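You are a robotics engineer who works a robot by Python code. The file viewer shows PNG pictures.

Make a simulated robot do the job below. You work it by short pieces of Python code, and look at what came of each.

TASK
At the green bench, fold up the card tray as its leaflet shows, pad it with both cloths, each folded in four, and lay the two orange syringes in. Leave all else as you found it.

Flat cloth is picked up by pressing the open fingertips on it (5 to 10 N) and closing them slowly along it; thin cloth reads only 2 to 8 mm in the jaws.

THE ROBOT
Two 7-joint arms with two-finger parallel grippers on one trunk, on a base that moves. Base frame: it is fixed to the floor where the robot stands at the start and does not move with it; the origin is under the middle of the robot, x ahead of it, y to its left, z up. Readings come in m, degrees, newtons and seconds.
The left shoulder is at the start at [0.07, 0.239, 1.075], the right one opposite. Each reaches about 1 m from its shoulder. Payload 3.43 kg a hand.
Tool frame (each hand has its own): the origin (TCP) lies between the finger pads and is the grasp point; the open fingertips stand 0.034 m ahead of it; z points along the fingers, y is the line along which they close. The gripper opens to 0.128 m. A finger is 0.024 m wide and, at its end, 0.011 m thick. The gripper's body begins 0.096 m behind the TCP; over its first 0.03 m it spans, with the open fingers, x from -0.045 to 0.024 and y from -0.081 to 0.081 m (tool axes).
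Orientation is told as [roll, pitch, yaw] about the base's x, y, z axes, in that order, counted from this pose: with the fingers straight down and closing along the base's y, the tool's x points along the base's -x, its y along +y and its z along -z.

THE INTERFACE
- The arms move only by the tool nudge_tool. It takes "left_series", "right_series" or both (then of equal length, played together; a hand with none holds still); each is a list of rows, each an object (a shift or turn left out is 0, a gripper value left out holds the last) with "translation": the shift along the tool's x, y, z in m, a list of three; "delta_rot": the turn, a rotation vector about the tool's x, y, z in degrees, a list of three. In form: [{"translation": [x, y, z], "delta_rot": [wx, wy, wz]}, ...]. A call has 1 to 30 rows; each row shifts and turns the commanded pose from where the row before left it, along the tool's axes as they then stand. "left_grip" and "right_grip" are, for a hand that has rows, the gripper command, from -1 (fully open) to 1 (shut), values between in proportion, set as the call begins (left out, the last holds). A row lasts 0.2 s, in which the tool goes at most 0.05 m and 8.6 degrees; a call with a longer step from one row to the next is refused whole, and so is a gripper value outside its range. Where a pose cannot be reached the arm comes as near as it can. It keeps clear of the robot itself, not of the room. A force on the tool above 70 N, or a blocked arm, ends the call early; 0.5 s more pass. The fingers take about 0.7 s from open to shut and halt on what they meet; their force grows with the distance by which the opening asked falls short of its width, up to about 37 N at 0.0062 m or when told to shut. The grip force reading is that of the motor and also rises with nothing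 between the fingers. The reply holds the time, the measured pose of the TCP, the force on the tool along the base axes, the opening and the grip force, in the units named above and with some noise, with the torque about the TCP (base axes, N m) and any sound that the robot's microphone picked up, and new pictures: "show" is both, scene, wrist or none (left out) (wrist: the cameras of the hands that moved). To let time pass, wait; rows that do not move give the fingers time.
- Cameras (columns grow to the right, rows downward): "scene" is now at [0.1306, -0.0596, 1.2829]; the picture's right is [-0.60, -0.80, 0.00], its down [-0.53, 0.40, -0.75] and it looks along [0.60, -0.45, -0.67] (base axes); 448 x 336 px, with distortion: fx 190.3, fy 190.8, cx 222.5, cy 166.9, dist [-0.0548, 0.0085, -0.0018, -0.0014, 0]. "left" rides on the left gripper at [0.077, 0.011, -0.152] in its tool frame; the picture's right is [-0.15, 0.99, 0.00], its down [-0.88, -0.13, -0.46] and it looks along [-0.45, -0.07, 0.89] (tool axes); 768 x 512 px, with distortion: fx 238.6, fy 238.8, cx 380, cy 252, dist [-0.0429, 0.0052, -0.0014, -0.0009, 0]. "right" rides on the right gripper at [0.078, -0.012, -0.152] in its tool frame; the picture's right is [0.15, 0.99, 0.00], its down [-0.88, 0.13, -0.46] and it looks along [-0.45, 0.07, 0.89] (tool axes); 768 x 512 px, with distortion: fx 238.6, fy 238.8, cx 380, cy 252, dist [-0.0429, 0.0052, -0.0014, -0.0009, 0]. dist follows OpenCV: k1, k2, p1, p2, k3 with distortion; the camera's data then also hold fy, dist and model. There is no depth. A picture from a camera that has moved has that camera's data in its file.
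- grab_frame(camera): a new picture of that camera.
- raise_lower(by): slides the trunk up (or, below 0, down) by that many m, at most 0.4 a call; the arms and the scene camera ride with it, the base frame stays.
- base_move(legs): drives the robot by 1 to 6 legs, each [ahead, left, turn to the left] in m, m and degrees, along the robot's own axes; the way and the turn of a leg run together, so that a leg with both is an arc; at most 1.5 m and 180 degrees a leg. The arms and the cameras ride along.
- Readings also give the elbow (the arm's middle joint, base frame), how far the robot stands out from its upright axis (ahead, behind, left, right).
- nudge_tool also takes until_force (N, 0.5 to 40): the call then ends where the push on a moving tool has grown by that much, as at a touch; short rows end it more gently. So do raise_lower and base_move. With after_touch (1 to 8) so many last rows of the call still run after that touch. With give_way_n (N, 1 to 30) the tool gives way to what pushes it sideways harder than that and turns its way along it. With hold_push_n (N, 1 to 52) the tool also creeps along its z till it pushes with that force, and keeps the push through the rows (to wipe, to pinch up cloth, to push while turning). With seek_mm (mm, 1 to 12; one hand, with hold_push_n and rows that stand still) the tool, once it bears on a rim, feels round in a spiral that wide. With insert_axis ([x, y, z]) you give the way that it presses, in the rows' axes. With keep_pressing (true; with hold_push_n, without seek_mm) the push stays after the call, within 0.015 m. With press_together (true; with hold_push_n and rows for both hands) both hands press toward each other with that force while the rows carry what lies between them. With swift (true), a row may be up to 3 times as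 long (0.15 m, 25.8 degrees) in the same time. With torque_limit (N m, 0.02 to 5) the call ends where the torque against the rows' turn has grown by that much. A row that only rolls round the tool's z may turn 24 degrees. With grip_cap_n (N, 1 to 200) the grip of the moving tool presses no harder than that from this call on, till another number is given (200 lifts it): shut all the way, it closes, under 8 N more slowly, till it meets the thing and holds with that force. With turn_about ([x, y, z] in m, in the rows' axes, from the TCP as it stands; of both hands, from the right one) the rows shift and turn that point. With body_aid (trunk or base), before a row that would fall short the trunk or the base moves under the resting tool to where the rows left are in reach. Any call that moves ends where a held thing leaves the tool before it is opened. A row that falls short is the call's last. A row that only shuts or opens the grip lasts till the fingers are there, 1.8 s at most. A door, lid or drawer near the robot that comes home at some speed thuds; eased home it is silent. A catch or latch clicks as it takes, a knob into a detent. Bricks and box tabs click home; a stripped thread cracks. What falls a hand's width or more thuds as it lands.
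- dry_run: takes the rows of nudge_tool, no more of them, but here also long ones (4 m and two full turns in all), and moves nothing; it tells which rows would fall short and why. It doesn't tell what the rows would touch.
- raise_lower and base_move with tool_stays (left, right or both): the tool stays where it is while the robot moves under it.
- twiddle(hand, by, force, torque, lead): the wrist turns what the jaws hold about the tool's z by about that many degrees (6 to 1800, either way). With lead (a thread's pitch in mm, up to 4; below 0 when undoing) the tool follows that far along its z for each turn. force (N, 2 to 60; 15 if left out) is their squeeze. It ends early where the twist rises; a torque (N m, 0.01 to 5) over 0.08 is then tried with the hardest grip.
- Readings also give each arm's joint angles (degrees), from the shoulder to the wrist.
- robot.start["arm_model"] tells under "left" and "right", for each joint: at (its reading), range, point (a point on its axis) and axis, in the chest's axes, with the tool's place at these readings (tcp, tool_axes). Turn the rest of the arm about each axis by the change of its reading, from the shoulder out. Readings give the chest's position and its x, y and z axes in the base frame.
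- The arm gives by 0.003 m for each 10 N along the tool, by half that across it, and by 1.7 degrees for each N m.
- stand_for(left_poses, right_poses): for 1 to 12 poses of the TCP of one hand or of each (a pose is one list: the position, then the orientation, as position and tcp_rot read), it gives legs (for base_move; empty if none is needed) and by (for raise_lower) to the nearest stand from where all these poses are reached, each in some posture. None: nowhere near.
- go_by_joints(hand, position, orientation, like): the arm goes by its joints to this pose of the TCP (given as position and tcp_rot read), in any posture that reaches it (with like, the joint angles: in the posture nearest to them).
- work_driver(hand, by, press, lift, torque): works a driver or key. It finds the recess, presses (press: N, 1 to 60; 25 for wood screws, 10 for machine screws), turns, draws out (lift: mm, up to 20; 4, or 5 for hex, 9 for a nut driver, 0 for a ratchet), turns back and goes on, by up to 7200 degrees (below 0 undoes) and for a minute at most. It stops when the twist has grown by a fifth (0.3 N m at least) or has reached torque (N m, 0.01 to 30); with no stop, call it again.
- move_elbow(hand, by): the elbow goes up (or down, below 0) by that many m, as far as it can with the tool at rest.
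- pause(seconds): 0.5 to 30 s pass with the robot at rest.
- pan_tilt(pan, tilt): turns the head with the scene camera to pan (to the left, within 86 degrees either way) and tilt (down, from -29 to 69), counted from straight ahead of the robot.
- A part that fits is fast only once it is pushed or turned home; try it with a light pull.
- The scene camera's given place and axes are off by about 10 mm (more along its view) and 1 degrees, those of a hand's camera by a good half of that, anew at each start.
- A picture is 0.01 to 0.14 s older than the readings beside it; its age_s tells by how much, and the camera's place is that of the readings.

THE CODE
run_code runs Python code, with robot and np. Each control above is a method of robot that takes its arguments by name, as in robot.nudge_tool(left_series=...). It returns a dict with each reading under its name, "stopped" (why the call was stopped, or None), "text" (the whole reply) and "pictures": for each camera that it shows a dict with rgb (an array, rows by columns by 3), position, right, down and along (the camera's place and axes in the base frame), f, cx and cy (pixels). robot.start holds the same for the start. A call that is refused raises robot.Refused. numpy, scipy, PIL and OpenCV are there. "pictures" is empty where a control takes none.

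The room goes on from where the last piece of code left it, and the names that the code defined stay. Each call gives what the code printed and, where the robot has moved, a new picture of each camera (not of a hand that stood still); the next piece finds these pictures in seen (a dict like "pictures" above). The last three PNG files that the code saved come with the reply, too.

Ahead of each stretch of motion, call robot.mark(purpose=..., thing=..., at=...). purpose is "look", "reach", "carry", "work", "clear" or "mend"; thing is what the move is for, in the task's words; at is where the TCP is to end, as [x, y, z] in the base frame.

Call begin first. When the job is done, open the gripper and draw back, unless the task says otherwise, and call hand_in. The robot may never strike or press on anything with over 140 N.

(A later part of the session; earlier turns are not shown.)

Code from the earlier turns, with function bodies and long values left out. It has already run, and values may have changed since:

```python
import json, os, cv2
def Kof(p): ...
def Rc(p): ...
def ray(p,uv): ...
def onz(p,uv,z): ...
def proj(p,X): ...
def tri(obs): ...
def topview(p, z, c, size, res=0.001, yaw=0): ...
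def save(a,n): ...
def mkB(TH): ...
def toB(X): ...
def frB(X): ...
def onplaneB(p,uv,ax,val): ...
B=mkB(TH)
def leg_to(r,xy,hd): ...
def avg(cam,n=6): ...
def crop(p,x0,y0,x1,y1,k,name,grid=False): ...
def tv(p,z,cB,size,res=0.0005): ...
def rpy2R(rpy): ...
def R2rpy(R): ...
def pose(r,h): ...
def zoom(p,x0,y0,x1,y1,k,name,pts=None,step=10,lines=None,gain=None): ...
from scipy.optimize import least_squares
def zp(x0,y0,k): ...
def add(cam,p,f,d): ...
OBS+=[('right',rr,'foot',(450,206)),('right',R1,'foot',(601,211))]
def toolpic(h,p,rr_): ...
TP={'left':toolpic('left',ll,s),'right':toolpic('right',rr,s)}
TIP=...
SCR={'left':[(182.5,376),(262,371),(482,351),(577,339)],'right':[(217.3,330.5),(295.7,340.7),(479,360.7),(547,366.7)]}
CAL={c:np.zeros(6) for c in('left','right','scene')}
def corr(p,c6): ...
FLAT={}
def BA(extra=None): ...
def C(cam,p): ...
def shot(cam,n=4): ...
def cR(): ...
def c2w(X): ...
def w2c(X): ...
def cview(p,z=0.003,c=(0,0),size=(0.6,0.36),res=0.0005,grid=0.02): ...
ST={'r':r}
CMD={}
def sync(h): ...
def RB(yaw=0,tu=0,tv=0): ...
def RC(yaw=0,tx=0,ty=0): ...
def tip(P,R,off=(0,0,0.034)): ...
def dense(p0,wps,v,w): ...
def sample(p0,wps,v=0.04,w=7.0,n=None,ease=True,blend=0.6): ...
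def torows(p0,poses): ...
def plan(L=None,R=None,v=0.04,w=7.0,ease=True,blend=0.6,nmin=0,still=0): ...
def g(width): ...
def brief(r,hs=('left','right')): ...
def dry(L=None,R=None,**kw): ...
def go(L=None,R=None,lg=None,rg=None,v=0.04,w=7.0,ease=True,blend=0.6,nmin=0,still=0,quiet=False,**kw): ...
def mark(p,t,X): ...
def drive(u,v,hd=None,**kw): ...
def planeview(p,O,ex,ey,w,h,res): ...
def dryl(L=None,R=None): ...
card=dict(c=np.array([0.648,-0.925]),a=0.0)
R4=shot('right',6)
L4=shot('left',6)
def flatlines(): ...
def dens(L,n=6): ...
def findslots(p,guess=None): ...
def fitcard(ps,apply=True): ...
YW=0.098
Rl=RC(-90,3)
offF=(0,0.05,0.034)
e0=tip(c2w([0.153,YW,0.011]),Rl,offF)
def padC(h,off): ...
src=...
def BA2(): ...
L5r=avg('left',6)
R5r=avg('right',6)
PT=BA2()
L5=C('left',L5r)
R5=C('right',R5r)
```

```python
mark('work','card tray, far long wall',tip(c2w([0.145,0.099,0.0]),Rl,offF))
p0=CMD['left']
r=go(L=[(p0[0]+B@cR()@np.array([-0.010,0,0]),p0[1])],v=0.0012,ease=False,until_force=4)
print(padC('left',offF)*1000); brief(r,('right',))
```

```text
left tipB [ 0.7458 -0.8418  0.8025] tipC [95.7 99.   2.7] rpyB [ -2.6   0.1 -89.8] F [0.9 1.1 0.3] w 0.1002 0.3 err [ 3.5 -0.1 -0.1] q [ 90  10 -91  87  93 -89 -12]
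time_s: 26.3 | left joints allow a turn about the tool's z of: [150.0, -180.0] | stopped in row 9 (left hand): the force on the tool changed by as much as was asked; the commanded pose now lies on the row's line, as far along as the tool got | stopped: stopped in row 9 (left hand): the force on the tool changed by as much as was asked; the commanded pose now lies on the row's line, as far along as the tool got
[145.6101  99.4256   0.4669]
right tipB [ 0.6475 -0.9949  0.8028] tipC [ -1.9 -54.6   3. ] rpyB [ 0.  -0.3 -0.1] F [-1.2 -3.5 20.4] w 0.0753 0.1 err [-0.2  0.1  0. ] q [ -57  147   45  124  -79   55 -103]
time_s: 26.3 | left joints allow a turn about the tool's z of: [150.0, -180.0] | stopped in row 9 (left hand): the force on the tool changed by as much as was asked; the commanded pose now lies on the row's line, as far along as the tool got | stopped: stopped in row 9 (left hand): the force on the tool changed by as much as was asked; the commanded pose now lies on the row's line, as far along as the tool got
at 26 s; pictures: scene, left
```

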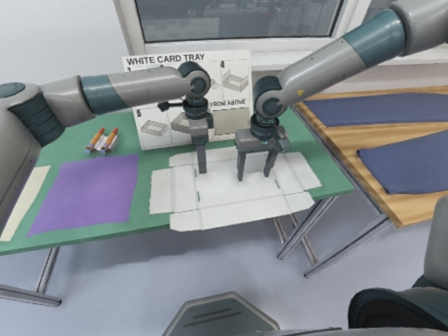

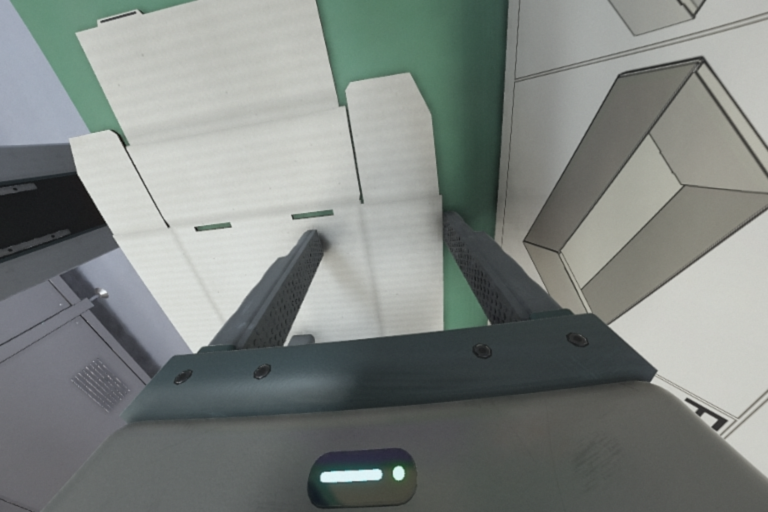

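```python
def rows_to(h,poses,grip=None,quiet=False,**kw):
    a={h+'_series':torows(CMD[h],poses)}
    if grip is not None: a[h+'_grip']=g(grip)
    r=robot.nudge_tool(**a,**kw); ST['r']=r; CMD[h]=poses[-1]
    if not quiet: brief(r,(h,))
    if r['stopped'] or 'hold_push_n' in kw or 'give_way_n' in kw: sync(h)
    return r
HX=0.0838; Rw=0.0618
Rl=CMD['left'][1]
def farpt(th,pre=0.002,dz=0.0005): 
    t=np.radians(th); return tip(c2w([HX+Rw*np.cos(t)-pre,0.0994,dz+Rw*np.sin(t)]),Rl,offF)
ps=[farpt(0,0.002),farpt(0,0.002)]+[farpt(t) for t in(2,5,9,14,19,24,29,33,35)]
mark('work','card tray, far long wall',ps[-1])
r=rows_to('left',ps)
print(padC('left',offF)*1000); brief(r,('right',))
```

```text
left tipB [ 0.7339 -0.8422  0.8377] tipC [83.7 98.6 37.9] rpyB [ -3.    0.2 -89.8] F [ 0.1  0.5 -0.8] w 0.0999 0.1 err [ 1.5 -0.4 -0.3] q [ 93  10 -89  89  95 -92 -11]
time_s: 29.6 | left joints allow a turn about the tool's z of: [160.0, -180.0] | stopped: None
[133.6486  99.0396  35.33  ]
right tipB [ 0.6474 -0.9948  0.8028] tipC [ -1.9 -54.5   3. ] rpyB [-0.  -0.2  0. ] F [-3.  -3.  20.7] w 0.0753 0.0 err [-0.3  0.2  0. ] q [ -57  147   45  124  -79   55 -104]
time_s: 29.6 | left joints allow a turn about the tool's z of: [160.0, -180.0] | stopped: None
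at 30 s; pictures: scene, left
```

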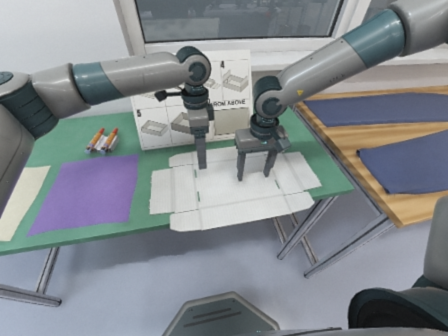

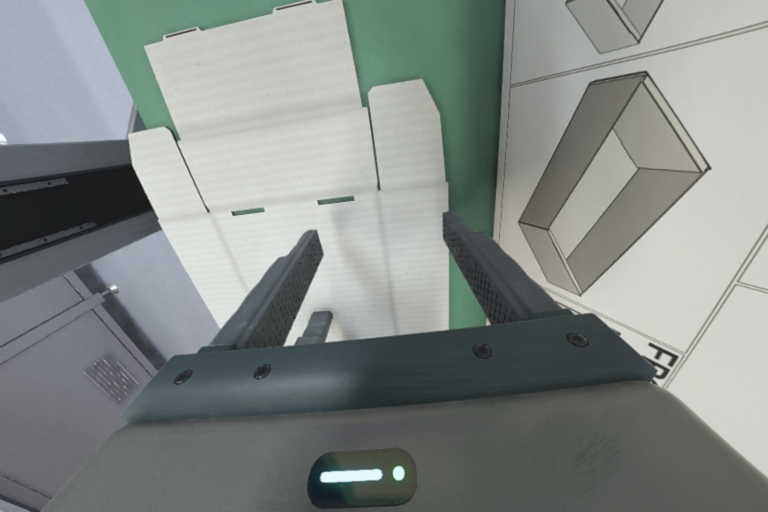

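```python
L6=shot('left',6);R6=shot('right',4); fitcard([L6,R6])
zoom(L6,300,60,520,340,4,'a.png',lines=[proj(L6,[c2w([x,y,0.003]) for x,y in dens(L)]) for L in flatlines()],step=10)
zoom(L5,400,170,520,290,8,'b.png')
zoom(R6,560,340,768,512,6,'c.png')
```

```text
{(1, 1): array([ 42.8, 121.2]), (-1, 1): array([-46.5, 120.9])}
{(-1, 1): array([-45.3, 121.9]), (-1, -1): array([ -44.2, -120.7])}
shift [-0.6948  0.1998] 0.3259623615194541 {'c': array([ 0.6489, -0.9401]), 'a': np.float64(0.008988693617038412)}
at 30 s; pictures: a.png, b.png, c.png
```

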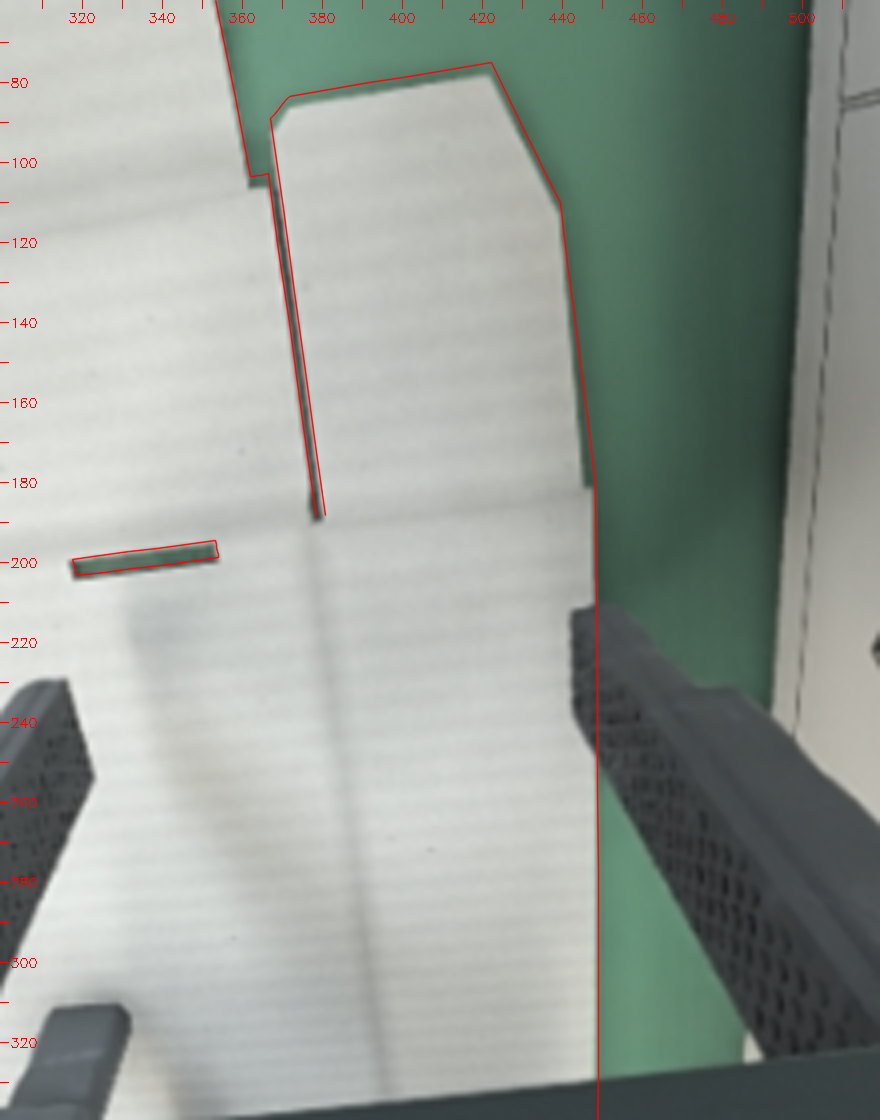

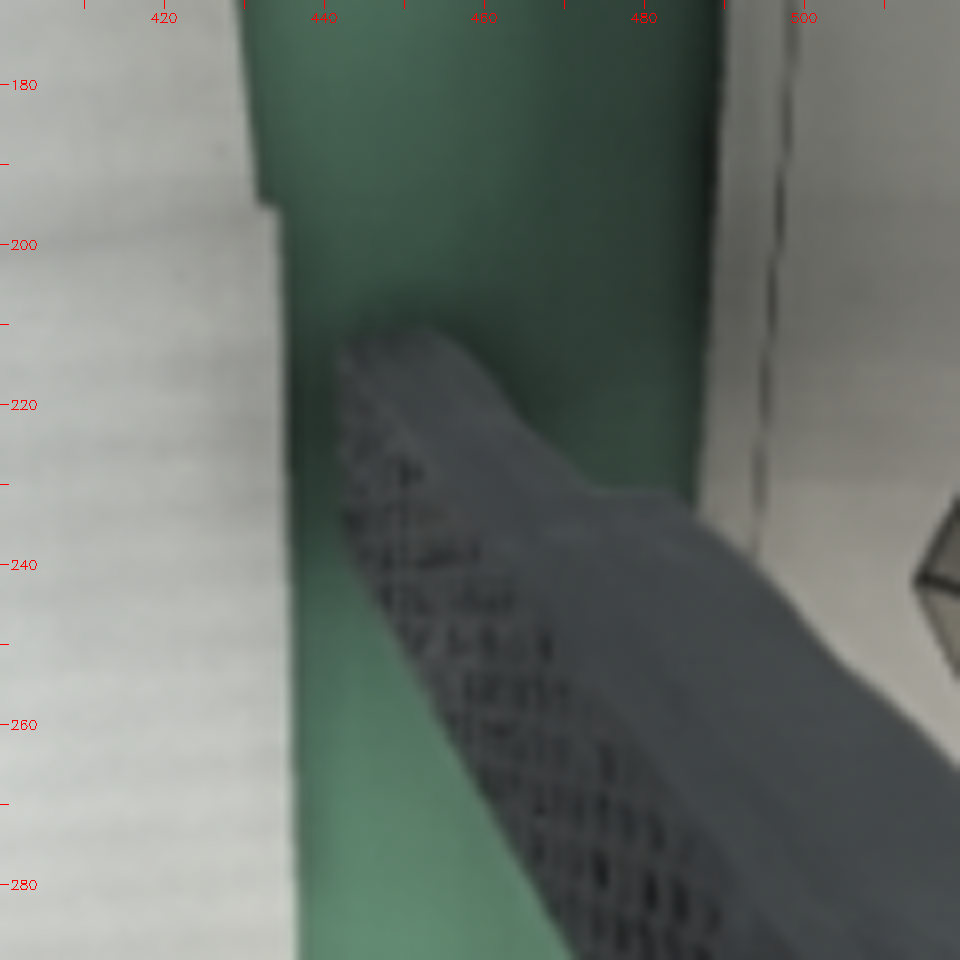

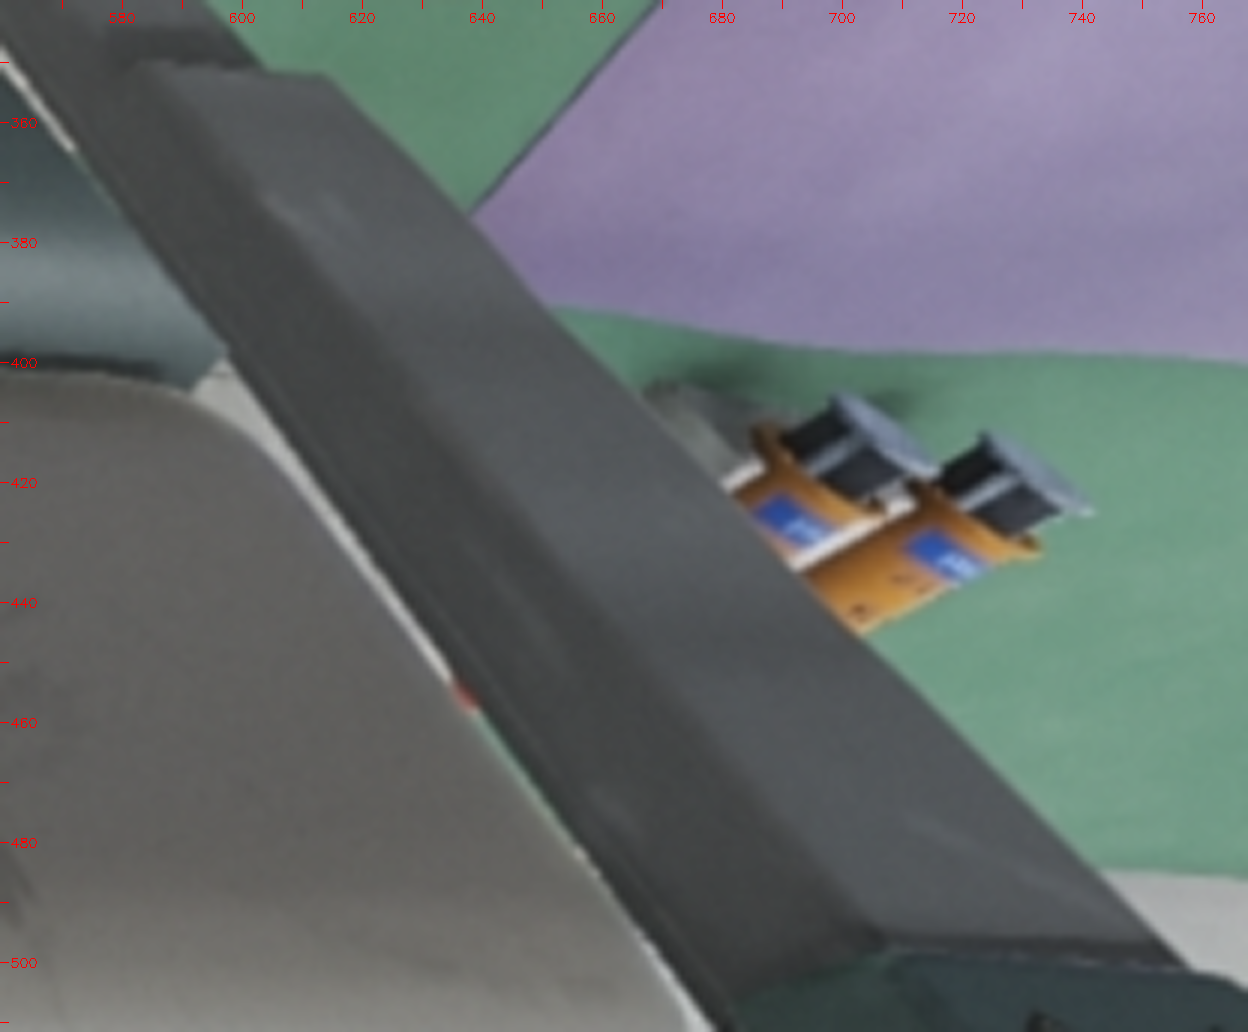

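```python
mark('work','card tray',CMD['right'])
r=go(R=[CMD['right']],nmin=3,hold_push_n=32,keep_pressing=True)
YW=0.094; Rl=RC(-90,3)
def fp(x,z): return tip(c2w([x,YW,z]),Rl,offF)
mark('mend','card tray, far long wall',fp(0.141,0.0003))
r=go(L=[fp(0.150,0.022),fp(0.152,0.003)],v=0.012,blend=0.4); F0=toB(r['left_ft_force'])
r=rows_to('left',[fp(0.151,0.0002),fp(0.149,-0.0002),fp(0.147,-0.0002),fp(0.145,-0.0002),fp(0.143,-0.0002),fp(0.141,-0.0002),fp(0.1405,-0.0002)])
print(padC('left',offF)*1000); brief(r,('right',))
```

```text
right tipB [ 0.6473 -0.9948  0.8027] tipC [ -1.6 -54.7   2.9] rpyB [ 0.  -0.3  0. ] F [-3.3 -5.3 32.6] w 0.0753 0.1 err [-0.4  0.2 -0.1] q [ -57  147   45  124  -79   55 -104]
time_s: 30.4 | right joints allow a turn about the tool's z of: [270.0, -70.0] | stopped: None
left tipB [ 0.7513 -0.8467  0.8051] tipC [102.4  93.4   5.3] rpyB [ -3.6   0.  -90.2] F [-0.6  0.7 -0.3] w 0.0999 0.0 err [ 0.7 -0.6 -0.4] q [ 90   9 -90  84  93 -91 -15]
time_s: 31.8 | left joints allow a turn about the tool's z of: [150.0, -190.0] | stopped: None
left tipB [ 0.7434 -0.8456  0.8024] tipC [94.5 94.4  2.6] rpyB [ -2.8   0.  -90.1] F [8.4 1.  1.5] w 0.1011 4.2 err [3.8 0.4 0.2] q [ 90  10 -90  87  92 -90 -12]
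time_s: 33.6 | left joints allow a turn about the tool's z of: [150.0, -180.0] | stopped: None
[144.4386  94.3417   0.1981]
right tipB [ 0.6471 -0.9945  0.8028] tipC [ -1.9 -54.4   3. ] rpyB [ 0.  -0.2  0.1] F [-5.5 -4.3 31.7] w 0.0753 0.1 err [-0.2  0.4  0.1] q [ -57  147   45  124  -79   55 -104]
time_s: 33.6 | left joints allow a turn about the tool's z of: [150.0, -180.0] | stopped: None
at 34 s; pictures: scene, left
```

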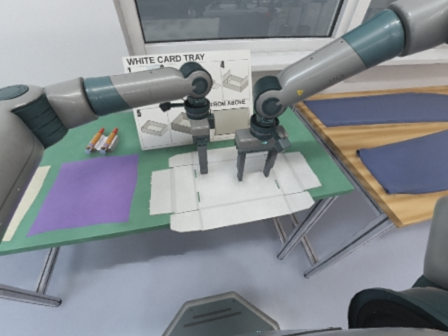

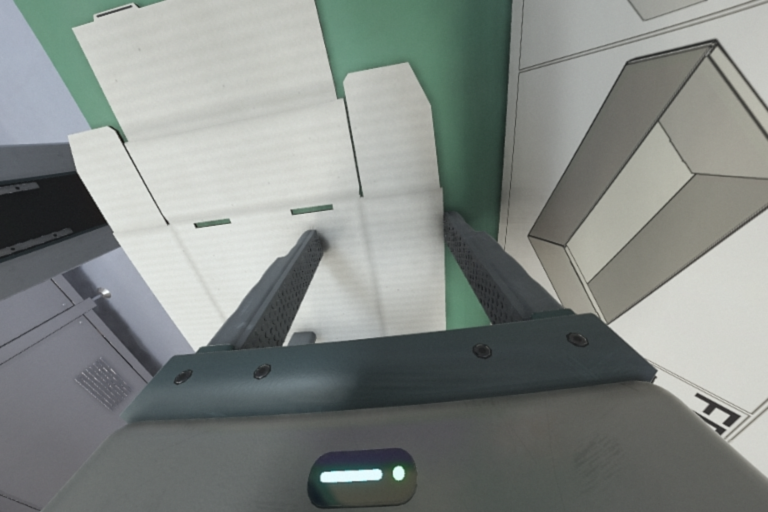

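```python
def farpt(th,pre=0.0052,dz=-0.0002): 
    t=np.radians(th); return fp(HX+Rw*np.cos(t)-pre,dz+Rw*np.sin(t))
ps=[farpt(t) for t in(1.5,3.5,6,8.5,10)]
mark('work','card tray, far long wall',fp(0.05,0.03))
r=rows_to('left',ps)
print(padC('left',offF)*1000); brief(r,('right',))
```

```text
left tipB [ 0.7421 -0.8451  0.8109] tipC [93.2 94.9 11.1] rpyB [ -3.2   0.1 -90. ] F [ 8.2  1.  -3.1] w 0.1011 4.1 err [ 3.8  0.9 -2.1] q [ 91  10 -91  87  94 -90 -12]
time_s: 35.1 | left joints allow a turn about the tool's z of: [160.0, -180.0] | stopped: None
[143.1314  94.9299   8.262 ]
right tipB [ 0.6469 -0.9943  0.8027] tipC [ -2.  -54.2   2.9] rpyB [ 0.  -0.2  0.3] F [-5.7 -3.7 31.1] w 0.0753 0.0 err [-0.4  0.5  0. ] q [ -57  146   46  124  -79   56 -104]
time_s: 35.1 | left joints allow a turn about the tool's z of: [160.0, -180.0] | stopped: None
at 35 s; pictures: scene, left
```

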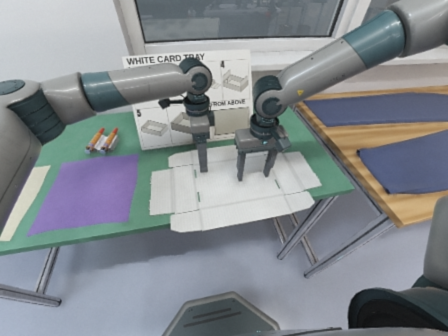

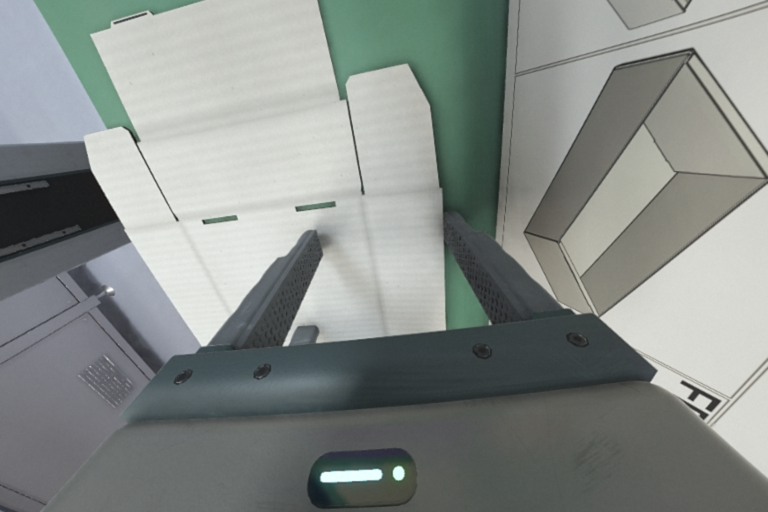

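```python
def mom(h,off,sgn=1):
    P=padC(h,off);F=cR().T@toB(ST['r'][h+'_ft_force']); x=sgn*P[0]-HX; z=P[2]
    print('   angle',round(np.degrees(np.arctan2(z,x)),1),'r',round(np.hypot(x,z)*1000,1),'M',round(sgn*F[0]*z-F[2]*x,3))
mom('left',offF)
r=rows_to('left',[farpt(t,0.0052) for t in(13,17,22,27,30)]); mom('left',offF)
r=rows_to('left',[farpt(t,0.0045,-0.001) for t in(34,40,47,54,60)]); mom('left',offF); brief(r,('right',))
```

```text
angle 7.9 r 59.9 M 0.252
left tipB [ 0.7355 -0.845   0.8317] tipC [86.6 95.  31.9] rpyB [ -3.    0.2 -89.9] F [ 9.2  2.  -2.2] w 0.1014 5.1 err [ 4.4  0.9 -1.4] q [ 92  10 -90  89  95 -92 -11]
time_s: 36.6 | left joints allow a turn about the tool's z of: [160.0, -180.0] | stopped: None
   angle 29.1 r 60.3 M 0.386
left tipB [ 0.7131 -0.8452  0.8555] tipC [64.2 94.9 55.7] rpyB [ -2.7   0.1 -90. ] F [7.9 0.6 1.7] w 0.1008 3.7 err [3.8 0.8 0.6] q [ 94  11 -88  93  97 -93  -7]
time_s: 38.0 | left joints allow a turn about the tool's z of: [160.0, -180.0] | stopped: None
   angle 60.4 r 61.4 M 0.371
right tipB [ 0.6468 -0.9942  0.8027] tipC [ -2.1 -54.1   2.9] rpyB [-0.  -0.2  0.4] F [-5.2 -3.8 31.4] w 0.0753 0.1 err [-0.5  0.6  0. ] q [ -57  146   46  124  -79   56 -104]
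time_s: 38.0 | left joints allow a turn about the tool's z of: [160.0, -180.0] | stopped: None
at 38 s; pictures: scene, left
```

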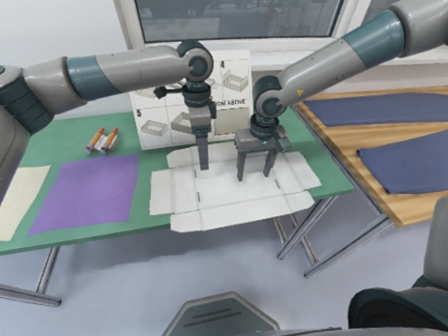

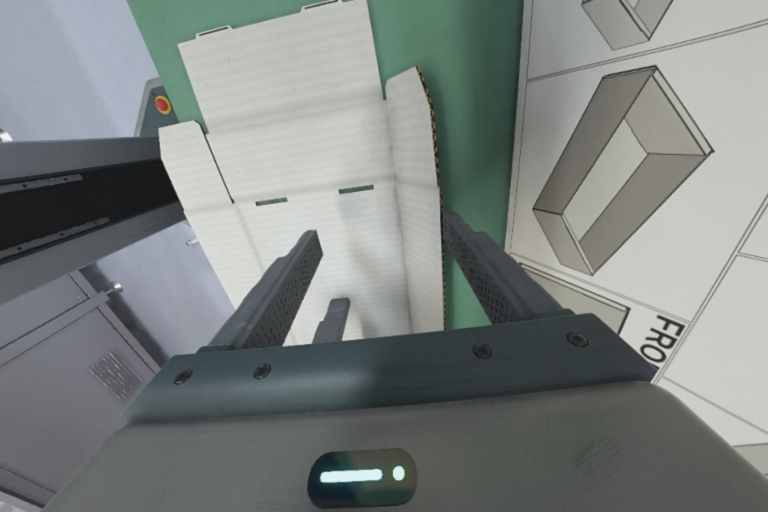

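```python
ps=[fp(0.104,0.0555),fp(0.094,0.056),fp(0.083,0.054),fp(0.073,0.051),fp(0.065,0.048),fp(0.062,0.047)]
r=rows_to('left',ps); mom('left',offF)
r=rows_to('left',[fp(0.066,0.048),fp(0.072,0.050),fp(0.075,0.0505)]); mom('left',offF)
r=rows_to('left',[fp(0.080,0.051),fp(0.085,0.051),fp(0.087,0.051)]); mom('left',offF)
```

```text
left tipB [ 0.6635 -0.8459  0.8518] tipC [14.6 94.2 52. ] rpyB [ -2.9   0.  -90.1] F [5.  0.6 4.4] w 0.1005 1.2 err [2.5 0.2 2.4] q [ 94  12 -88 102  97 -92   1]
time_s: 39.8 | left joints allow a turn about the tool's z of: [170.0, -210.0] | stopped: None
   angle 111.3 r 53.1 M 0.333
left tipB [ 0.6755 -0.8459  0.8537] tipC [26.6 94.2 53.9] rpyB [ -3.3   0.  -90.1] F [2.9 1.5 0. ] w 0.1005 1.1 err [1.7 0.2 0.7] q [ 94  11 -88 100  98 -92  -2]
time_s: 40.9 | left joints allow a turn about the tool's z of: [170.0, -210.0] | stopped: None
   angle 98.1 r 51.5 M 0.148
left tipB [ 0.687  -0.8457  0.8538] tipC [38.  94.4 54. ] rpyB [ -3.5   0.1 -90.1] F [ 1.5  2.  -0.3] w 0.1002 1.0 err [1.3 0.3 0.3] q [ 94  11 -88  97  98 -92  -4]
time_s: 42.2 | left joints allow a turn about the tool's z of: [160.0, -180.0] | stopped: None
   angle 85.3 r 51.1 M 0.079
at 42 s; pictures: scene, left
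```

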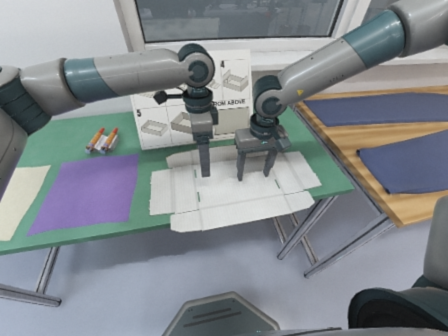

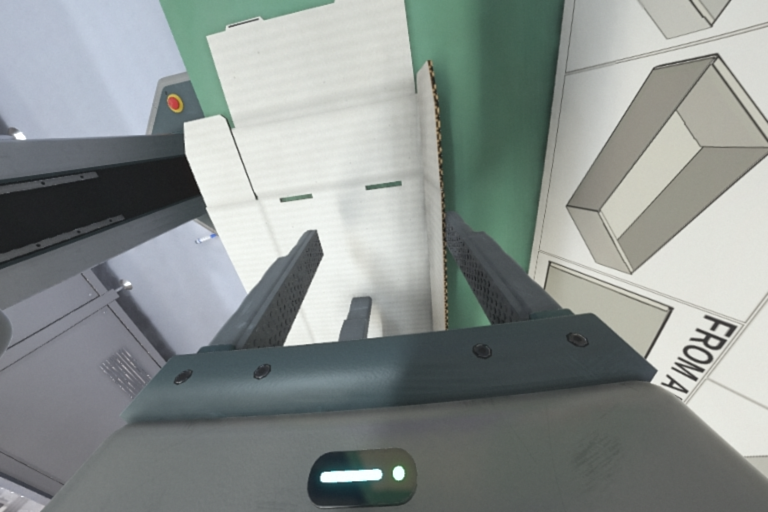

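```python
ps=[fp(0.080,0.051),fp(0.070,0.049),fp(0.061,0.044),fp(0.054,0.038),fp(0.0515,0.0355)]
r=rows_to('left',ps); mom('left',offF)
mark('clear','card tray, far long wall',fp(0.10,0.08))
r=rows_to('left',[fp(0.057,0.041),fp(0.068,0.049),fp(0.082,0.054),fp(0.095,0.060),fp(0.098,0.072),fp(0.090,0.085)])
def wallang(p,uv,side):
    # intersect the pixel ray with the cylinder of the wall's top edge
    o,d=ray(p,uv);o=w2c(o);d=toB(d)@cR(); best=None
    for th in np.arange(0,180,0.1):
        t=np.radians(th);P=np.array([side*(HX+0.0625*np.cos(t)),0.0015+0.0625*np.sin(t)]);q=P-o[[0,2]];dd=d[[0,2]]/np.linalg.norm(d[[0,2]])
        e=abs(q[0]*dd[1]-q[1]*dd[0])
        if 40<th<140 and (best is None or e<best[0]): best=(e,th)
    return best
L7=shot('left',4);R7=shot('right',4);fitcard([L7,R7])
def wallline(side,th,y0=-0.125,y1=0.125):
    t=np.radians(th);return [c2w([side*(HX+0.0625*np.cos(t)),y,0.0015+0.0625*np.sin(t)]) for y in np.linspace(y0,y1,12)]
zoom(L7,300,40,520,340,4,'a.png',lines=[proj(L7,wallline(1,t)) for t in(70,80,90,100)])
```

```text
left tipB [ 0.6526 -0.8464  0.8412] tipC [ 3.7 93.7 41.4] rpyB [ -2.9   0.  -90.2] F [2.5 0.6 6. ] w 0.1002 1.1 err [ 2.  -0.3  3.3] q [ 93  12 -88 104  96 -91   2]
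time_s: 43.6 | left joints allow a turn about the tool's z of: [170.0, -170.0] | stopped: None
   angle 127.8 r 49.3 M 0.28
left tipB [ 0.6901 -0.8461  0.8877] tipC [41.2 94.  87.9] rpyB [ -3.3  -0.1 -90.2] F [-0.3  0.7 -0.5] w 0.0999 0.1 err [1.3 0.  0.2] q [ 96  11 -86  96 100 -94  -4]
time_s: 45.4 | left joints allow a turn about the tool's z of: [160.0, -180.0] | stopped: None
{(1, 1): array([ 40.3, 121.6]), (-1, 1): array([-48.8, 120.9])}
{(1, 1): array([ 42.4, 122.4]), (-1, 1): array([-46.2, 121.9]), (-1, -1): array([ -44.3, -120.8])}
shift [-1.5188  0.4181] 0.69106778704829 {'c': array([ 0.6474, -0.9397]), 'a': np.float64(0.7000564806653284)}
at 45 s; pictures: scene, left, a.png
```

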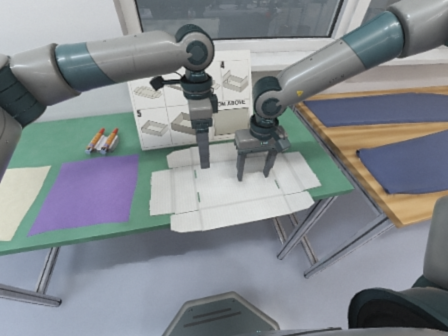

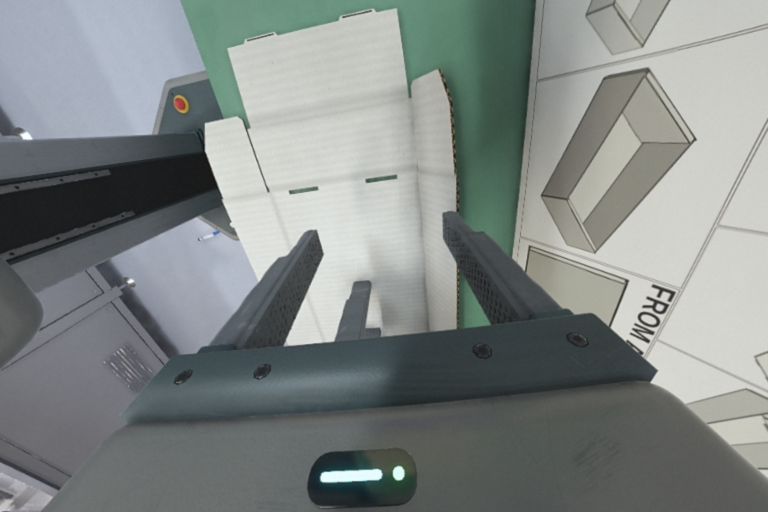

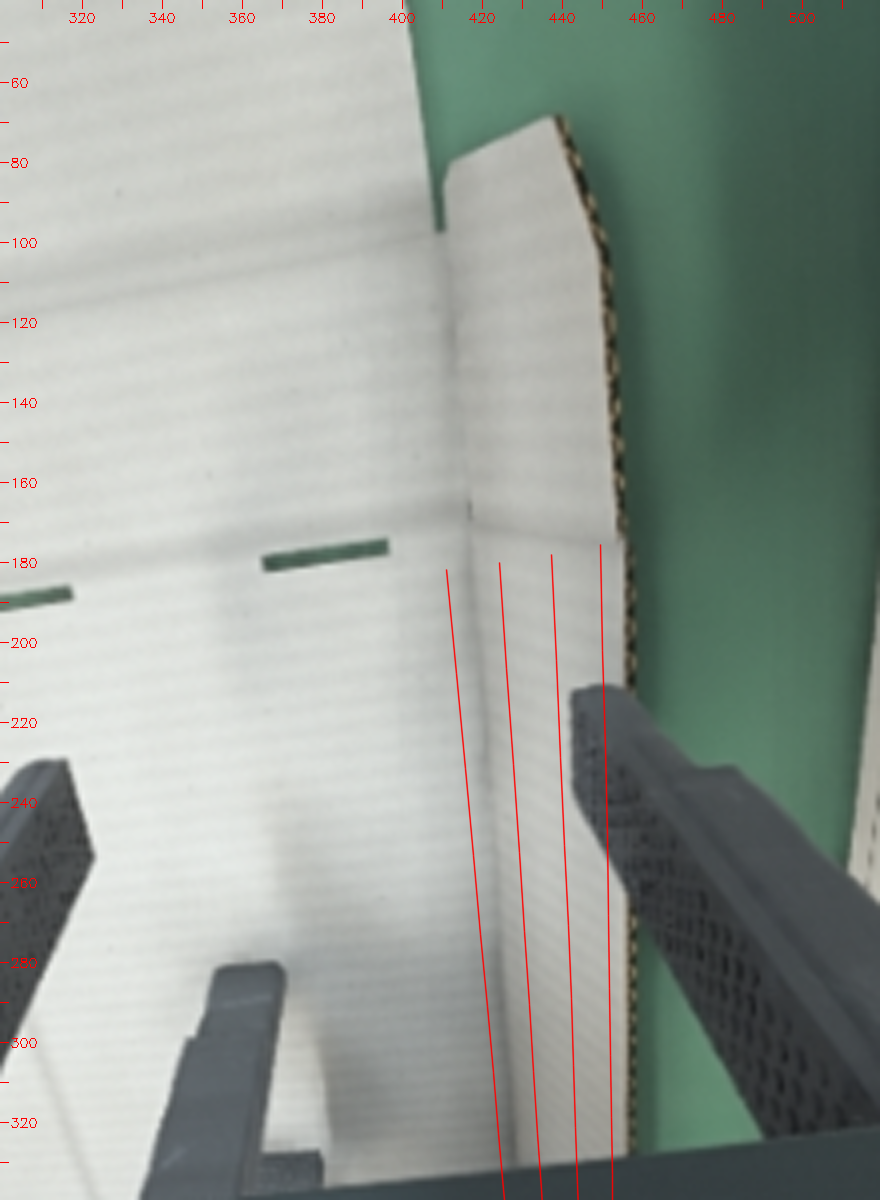

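```python
def edgeang(p,side,ys=(0.11,0.118,0.10,0.0,-0.05),rng=(45,125)):
    # darkest line along the wall's cut edge
    gr=cv2.GaussianBlur(p['rgb'].astype('f4'),(0,0),0.7); ths=np.arange(*rng,0.5); out=[]
    for y in ys:
        v=[]
        for th in ths:
            uv=proj(p,wallline(side,th,y-0.006,y+0.006)); c=cv2.remap(gr,uv[:,:1].astype('f4'),uv[:,1:].astype('f4'),cv2.INTER_LINEAR).reshape(-1,3).mean(0)
            v.append((c[0]-c[2])/(c.sum()+1))
        out.append(float(ths[np.argmax(v)]))
    return out
print(edgeang(L7,1))
r=robot.pause(seconds=2); ST['r']=r
L8=shot('left',4); print(edgeang(L8,1))
```

```text
[63.5, 63.5, 63.5, 64.0, 64.5]
[63.5, 63.5, 63.5, 64.0, 64.5]
at 47 s; pictures: scene
```

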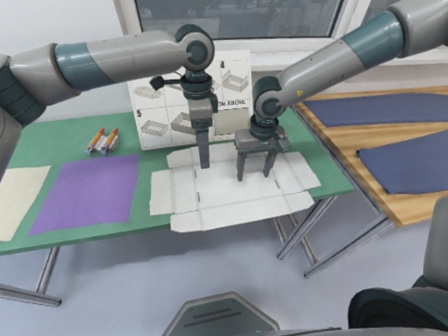

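```python
Rl=RC(-90,3)
def arcpt(th,r_=0.049,side=1,f=None):
    t=np.radians(th); x=HX+r_*np.cos(t)+0.0015*np.sin(t); z=0.0015+r_*np.sin(t)-0.0015*np.cos(t)
    return (f or fp)(side*x,z)
mark('work','card tray, far long wall',arcpt(155))
r=go(L=[fp(0.120,0.072),fp(0.119,0.051),fp(0.098,0.055),fp(0.080,0.053),arcpt(112),arcpt(128),arcpt(142)],v=0.014,blend=0.3); mom('left',offF)
if np.linalg.norm(r['left_ft_force'])<14:
    r=rows_to('left',[arcpt(149),arcpt(156),arcpt(160)]); mom('left',offF)
```

```text
left tipB [ 0.6451 -0.8454  0.838 ] tipC [-1.1 94.3 38.2] rpyB [ -2.4   0.  -89.6] F [6.2 0.3 5.4] w 0.1008 2.5 err [2.3 0.3 2.8] q [ 93  12 -89 106  96 -90   5]
time_s: 50.1 | left joints allow a turn about the tool's z of: [170.0, -170.0] | stopped: None
   angle 134.1 r 50.3 M 0.414
left tipB [ 0.6392 -0.8455  0.8299] tipC [-7.1 94.2 30.1] rpyB [ -0.9  -0.1 -89.5] F [ 7.1  1.6 17.1] w 0.1008 3.0 err [3.4 0.3 7.9] q [ 93  12 -90 108  94 -90   7]
time_s: 51.5 | left joints allow a turn about the tool's z of: [170.0, -170.0] | stopped: None
   angle 144.3 r 50.3 M 0.908
at 52 s; pictures: scene, left
```

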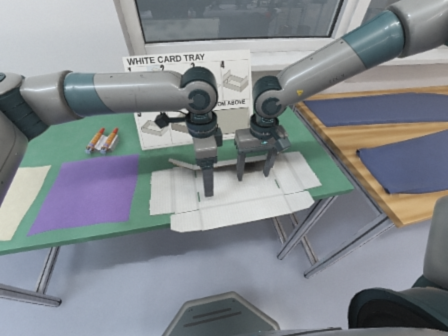

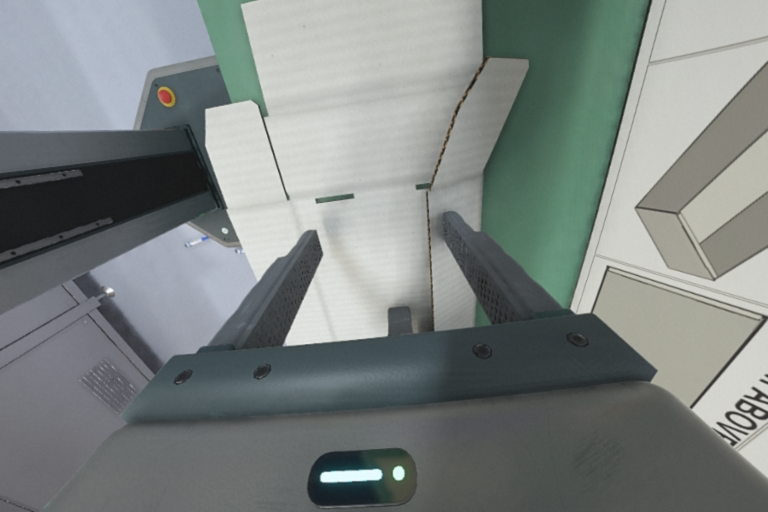

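```python
mark('clear','card tray, far long wall',fp(0.09,0.085))
r=go(L=[arcpt(140),arcpt(120,0.051),arcpt(100,0.054),fp(0.090,0.058),fp(0.098,0.066),fp(0.090,0.085)],v=0.014,blend=0.3)
L8=shot('left',4);R8=shot('right',4);fitcard([L8,R8]);print(edgeang(L8,1))
zoom(L8,300,40,520,340,4,'a.png',lines=[proj(L8,wallline(1,t)) for t in(70,80,90,100)])
```

```text
left tipB [ 0.6874 -0.8449  0.8874] tipC [41.1 94.2 87.6] rpyB [ -3.3   0.  -89.7] F [ 0.2  0.4 -0.2] w 0.0999 0.1 err [ 1.2  0.2 -0.1] q [ 97  11 -86  97 100 -94  -3]
time_s: 54.1 | left joints allow a turn about the tool's z of: [170.0, -180.0] | stopped: None
{(1, 1): array([ 43.7, 120.4]), (-1, 1): array([-45.6, 120.8])}
{(1, 1): array([ 45.7, 121.6]), (-1, 1): array([-43.2, 122. ]), (-1, -1): array([ -44.2, -120.7])}
shift [ 0.1304 -0.0684] -0.04078934176249606 {'c': array([ 0.6475, -0.9397]), 'a': np.float64(0.6592671389028324)}
[76.5, 77.0, 77.0, 77.5, 124.5]
at 54 s; pictures: scene, left, a.png
```

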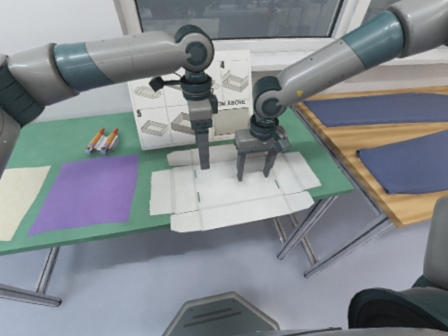

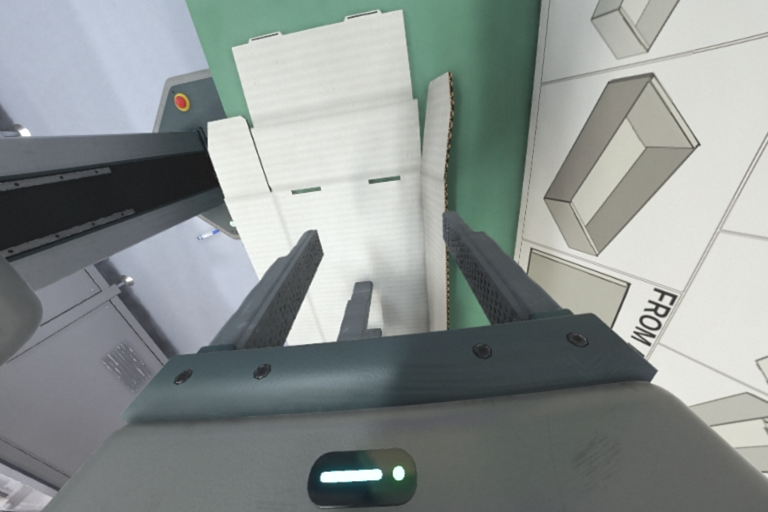

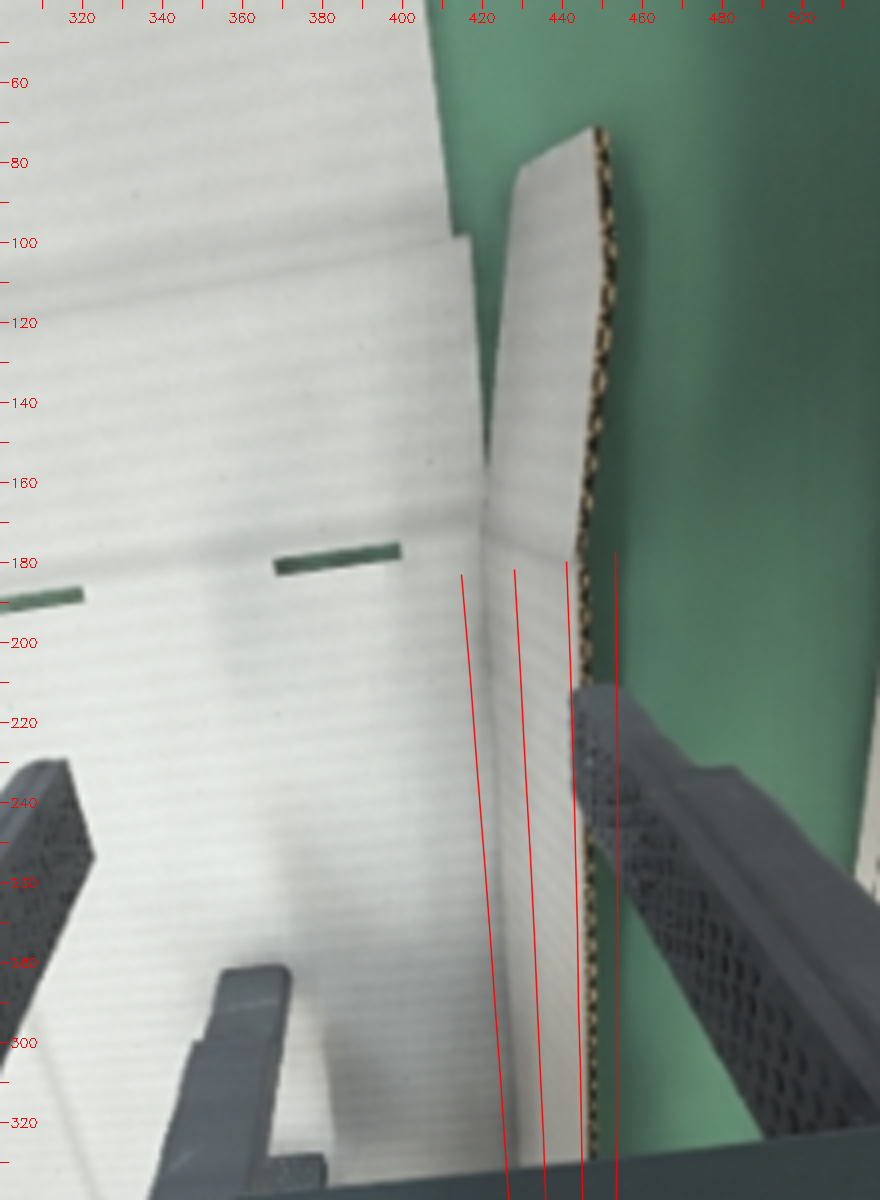

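```python
Rn=RC(-90,-8); offN=(0,-0.05,0.034); offNc=(0,-0.05,0.029)
def npc(x,z): return tip(c2w([x,YW,z]),Rn,offNc)
def npt(x,z): return tip(c2w([x,YW,z]),Rn,offN)
def neararc(th,pre=0.005,dz=0.0):
    t=np.radians(th); return npc(-(HX+Rw*np.cos(t)-pre),dz+Rw*np.sin(t))
mark('reach','card tray, near long wall',npc(-0.146,0))
r=go(L=[npc(-0.07,0.085),npc(-0.150,0.035),npc(-0.157,0.002)+(0.015,),npc(-0.149,0.0)+(0.006,),neararc(0)+(0.003,)],v=0.035,blend=0.4)
print(padC('left',offNc)*1000); brief(r,('right',))
```

```text
left tipB [ 0.5533 -0.8449  0.8022] tipC [-93.2  95.9   2.4] rpyB [  7.1   0.1 -89.9] F [-8.1  2.1  0.2] w 0.1011 4.0 err [-2.3  1.8  0.4] q [ 93   8 -94 127  84 -88  29]
time_s: 57.2 | left joints allow a turn about the tool's z of: [200.0, -140.0] | stopped: None
[-143.4229   96.362     1.1424]
right tipB [ 0.6479 -0.9937  0.8028] tipC [ -0.3 -53.9   3. ] rpyB [ 0.  -0.5 -0.2] F [-0.4 -3.5 30.7] w 0.0753 0.0 err [0.4 1.1 0.1] q [ -58  147   46  124  -79   56 -103]
time_s: 57.2 | left joints allow a turn about the tool's z of: [200.0, -140.0] | stopped: None
at 57 s; pictures: scene, left
```

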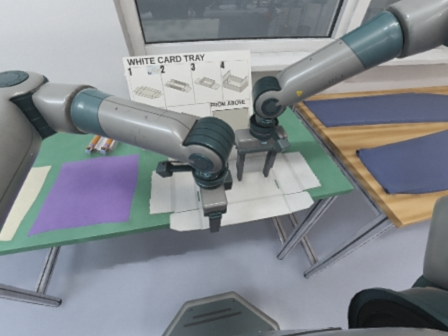

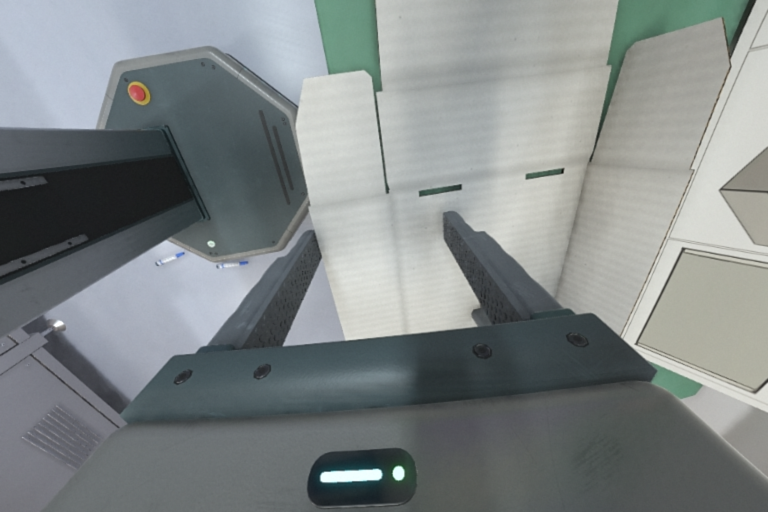

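```python
mark('work','card tray, near long wall',arcpt(156,side=-1,f=npt))
ps=[neararc(t) for t in(2,6,12,19,27,36,45,54)]
r=rows_to('left',ps); mom('left',offNc,-1)
if abs(toB(r['left_ft_force'])[0])>3:
    ps=[neararc(63,0.0045),neararc(73,0.003,-0.001),npt(-0.090,0.053),npt(-0.080,0.052)]+[arcpt(t,side=-1,f=npt) for t in(106,118,130,141,150,155)]
    r=rows_to('left',ps); mom('left',offN,-1)
L9=shot('left',2);fitcard([L9,shot('right',2)])
print(toB(onz(L9,(156,264),0.008)),toB(onz(L9,(184,255),0.008)))
```

```text
left tipB [ 0.5793 -0.8448  0.8525] tipC [-67.1  95.7  52.7] rpyB [  6.9   0.1 -90.1] F [-8.6  3.4  2.4] w 0.1011 4.5 err [-1.6  1.7  0.8] q [ 97  10 -90 123  90 -90  23]
time_s: 59.3 | left joints allow a turn about the tool's z of: [190.0, -150.0] | stopped: None
   angle 57.0 r 61.6 M 0.361
left tipB [ 0.6539 -0.8462  0.836 ] tipC [ 7.4 93.5 36.2] rpyB [  6.3  -0.4 -89.8] F [-3.9  1.  14.3] w 0.1002 0.5 err [-1.1 -0.3  5.8] q [ 95  12 -91 111  88 -89  10]
time_s: 62.0 | left joints allow a turn about the tool's z of: [180.0, -160.0] | stopped: None
   angle 143.5 r 51.6 M 0.713
{(1, 1): array([ 50.4, 120.1])}
{(1, 1): array([ 52.4, 120.7])}
shift [ 6.916  -1.1193] 0.0 {'c': array([ 0.6545, -0.9408]), 'a': np.float64(0.6592671389028324)}
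[-0.3214 -1.1636  0.008 ] [-0.1802 -1.1441  0.008 ]
at 63 s; pictures: scene, left
```

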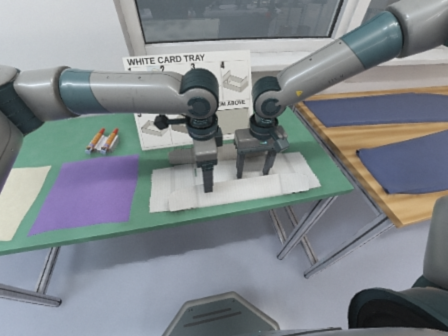

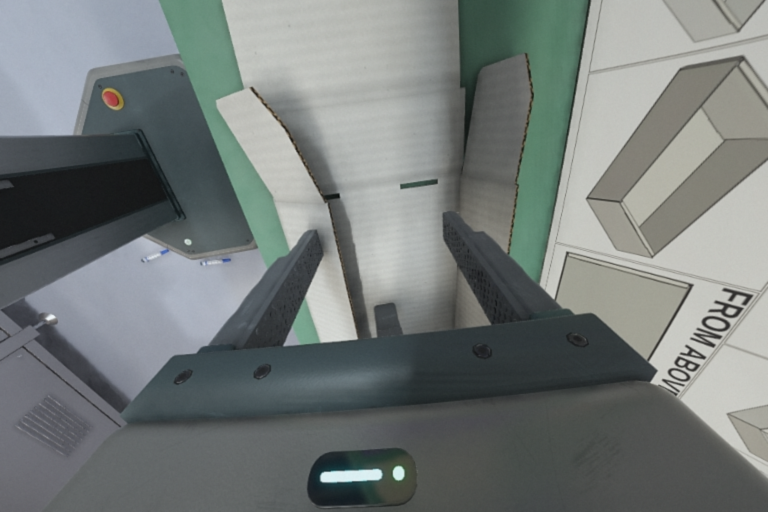

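```python
card=dict(c=np.array([0.6475,-0.9397]),a=0.659)
r=rows_to('left',[npt(-0.0385,0.0220),npt(-0.038,0.0213)],quiet=True); mom('left',offN,-1)
mark('clear','card tray, near long wall',npt(-0.11,0.08))
A=lambda t,rr_=0.049:(lambda q:(q[0]+B@np.array([0.005,0,0]),q[1]))(arcpt(t,rr_,-1,npt))
r=go(L=[A(140),A(120,0.051),A(100,0.054),npt(-0.088,0.058),npt(-0.099,0.068),tip(c2w([-0.108,0.125,0.080]),RC(-90,-4),offN)],v=0.014,blend=0.3)
L9=shot('left',4);R9=shot('right',4);fitcard([L9,R9]);print(edgeang(L9,1),edgeang(L9,-1),edgeang(R9,-1))
```

```text
angle 146.0 r 51.9 M 0.792
left tipB [ 0.5895 -0.8148  0.8839] tipC [-56.6 125.6  84.1] rpyB [  3.8  -0.3 -89.6] F [ 0.2 -0.8  0.4] w 0.0999 0.0 err [1.7 0.8 0.6] q [ 99  15 -87 122  96 -91  18]
time_s: 65.9 | left joints allow a turn about the tool's z of: [190.0, -160.0] | stopped: None
{(1, 1): array([ 50. , 120.5]), (-1, 1): array([-39.7, 122.8])}
{(1, 1): array([ 52.4, 120.7]), (-1, 1): array([-37. , 123.2]), (-1, -1): array([ -43.4, -119.5])}
shift [3.6993 0.4752] -1.316748422124671 {'c': array([ 0.6512, -0.9392]), 'a': np.float64(-0.657748422124671)}
[78.5, 78.5, 78.5, 116.5, 66.0] [76.0, 76.5, 76.0, 76.0, 99.5] [78.5, 78.5, 78.5, 78.0, 78.0]
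at 66 s; pictures: scene, left
```

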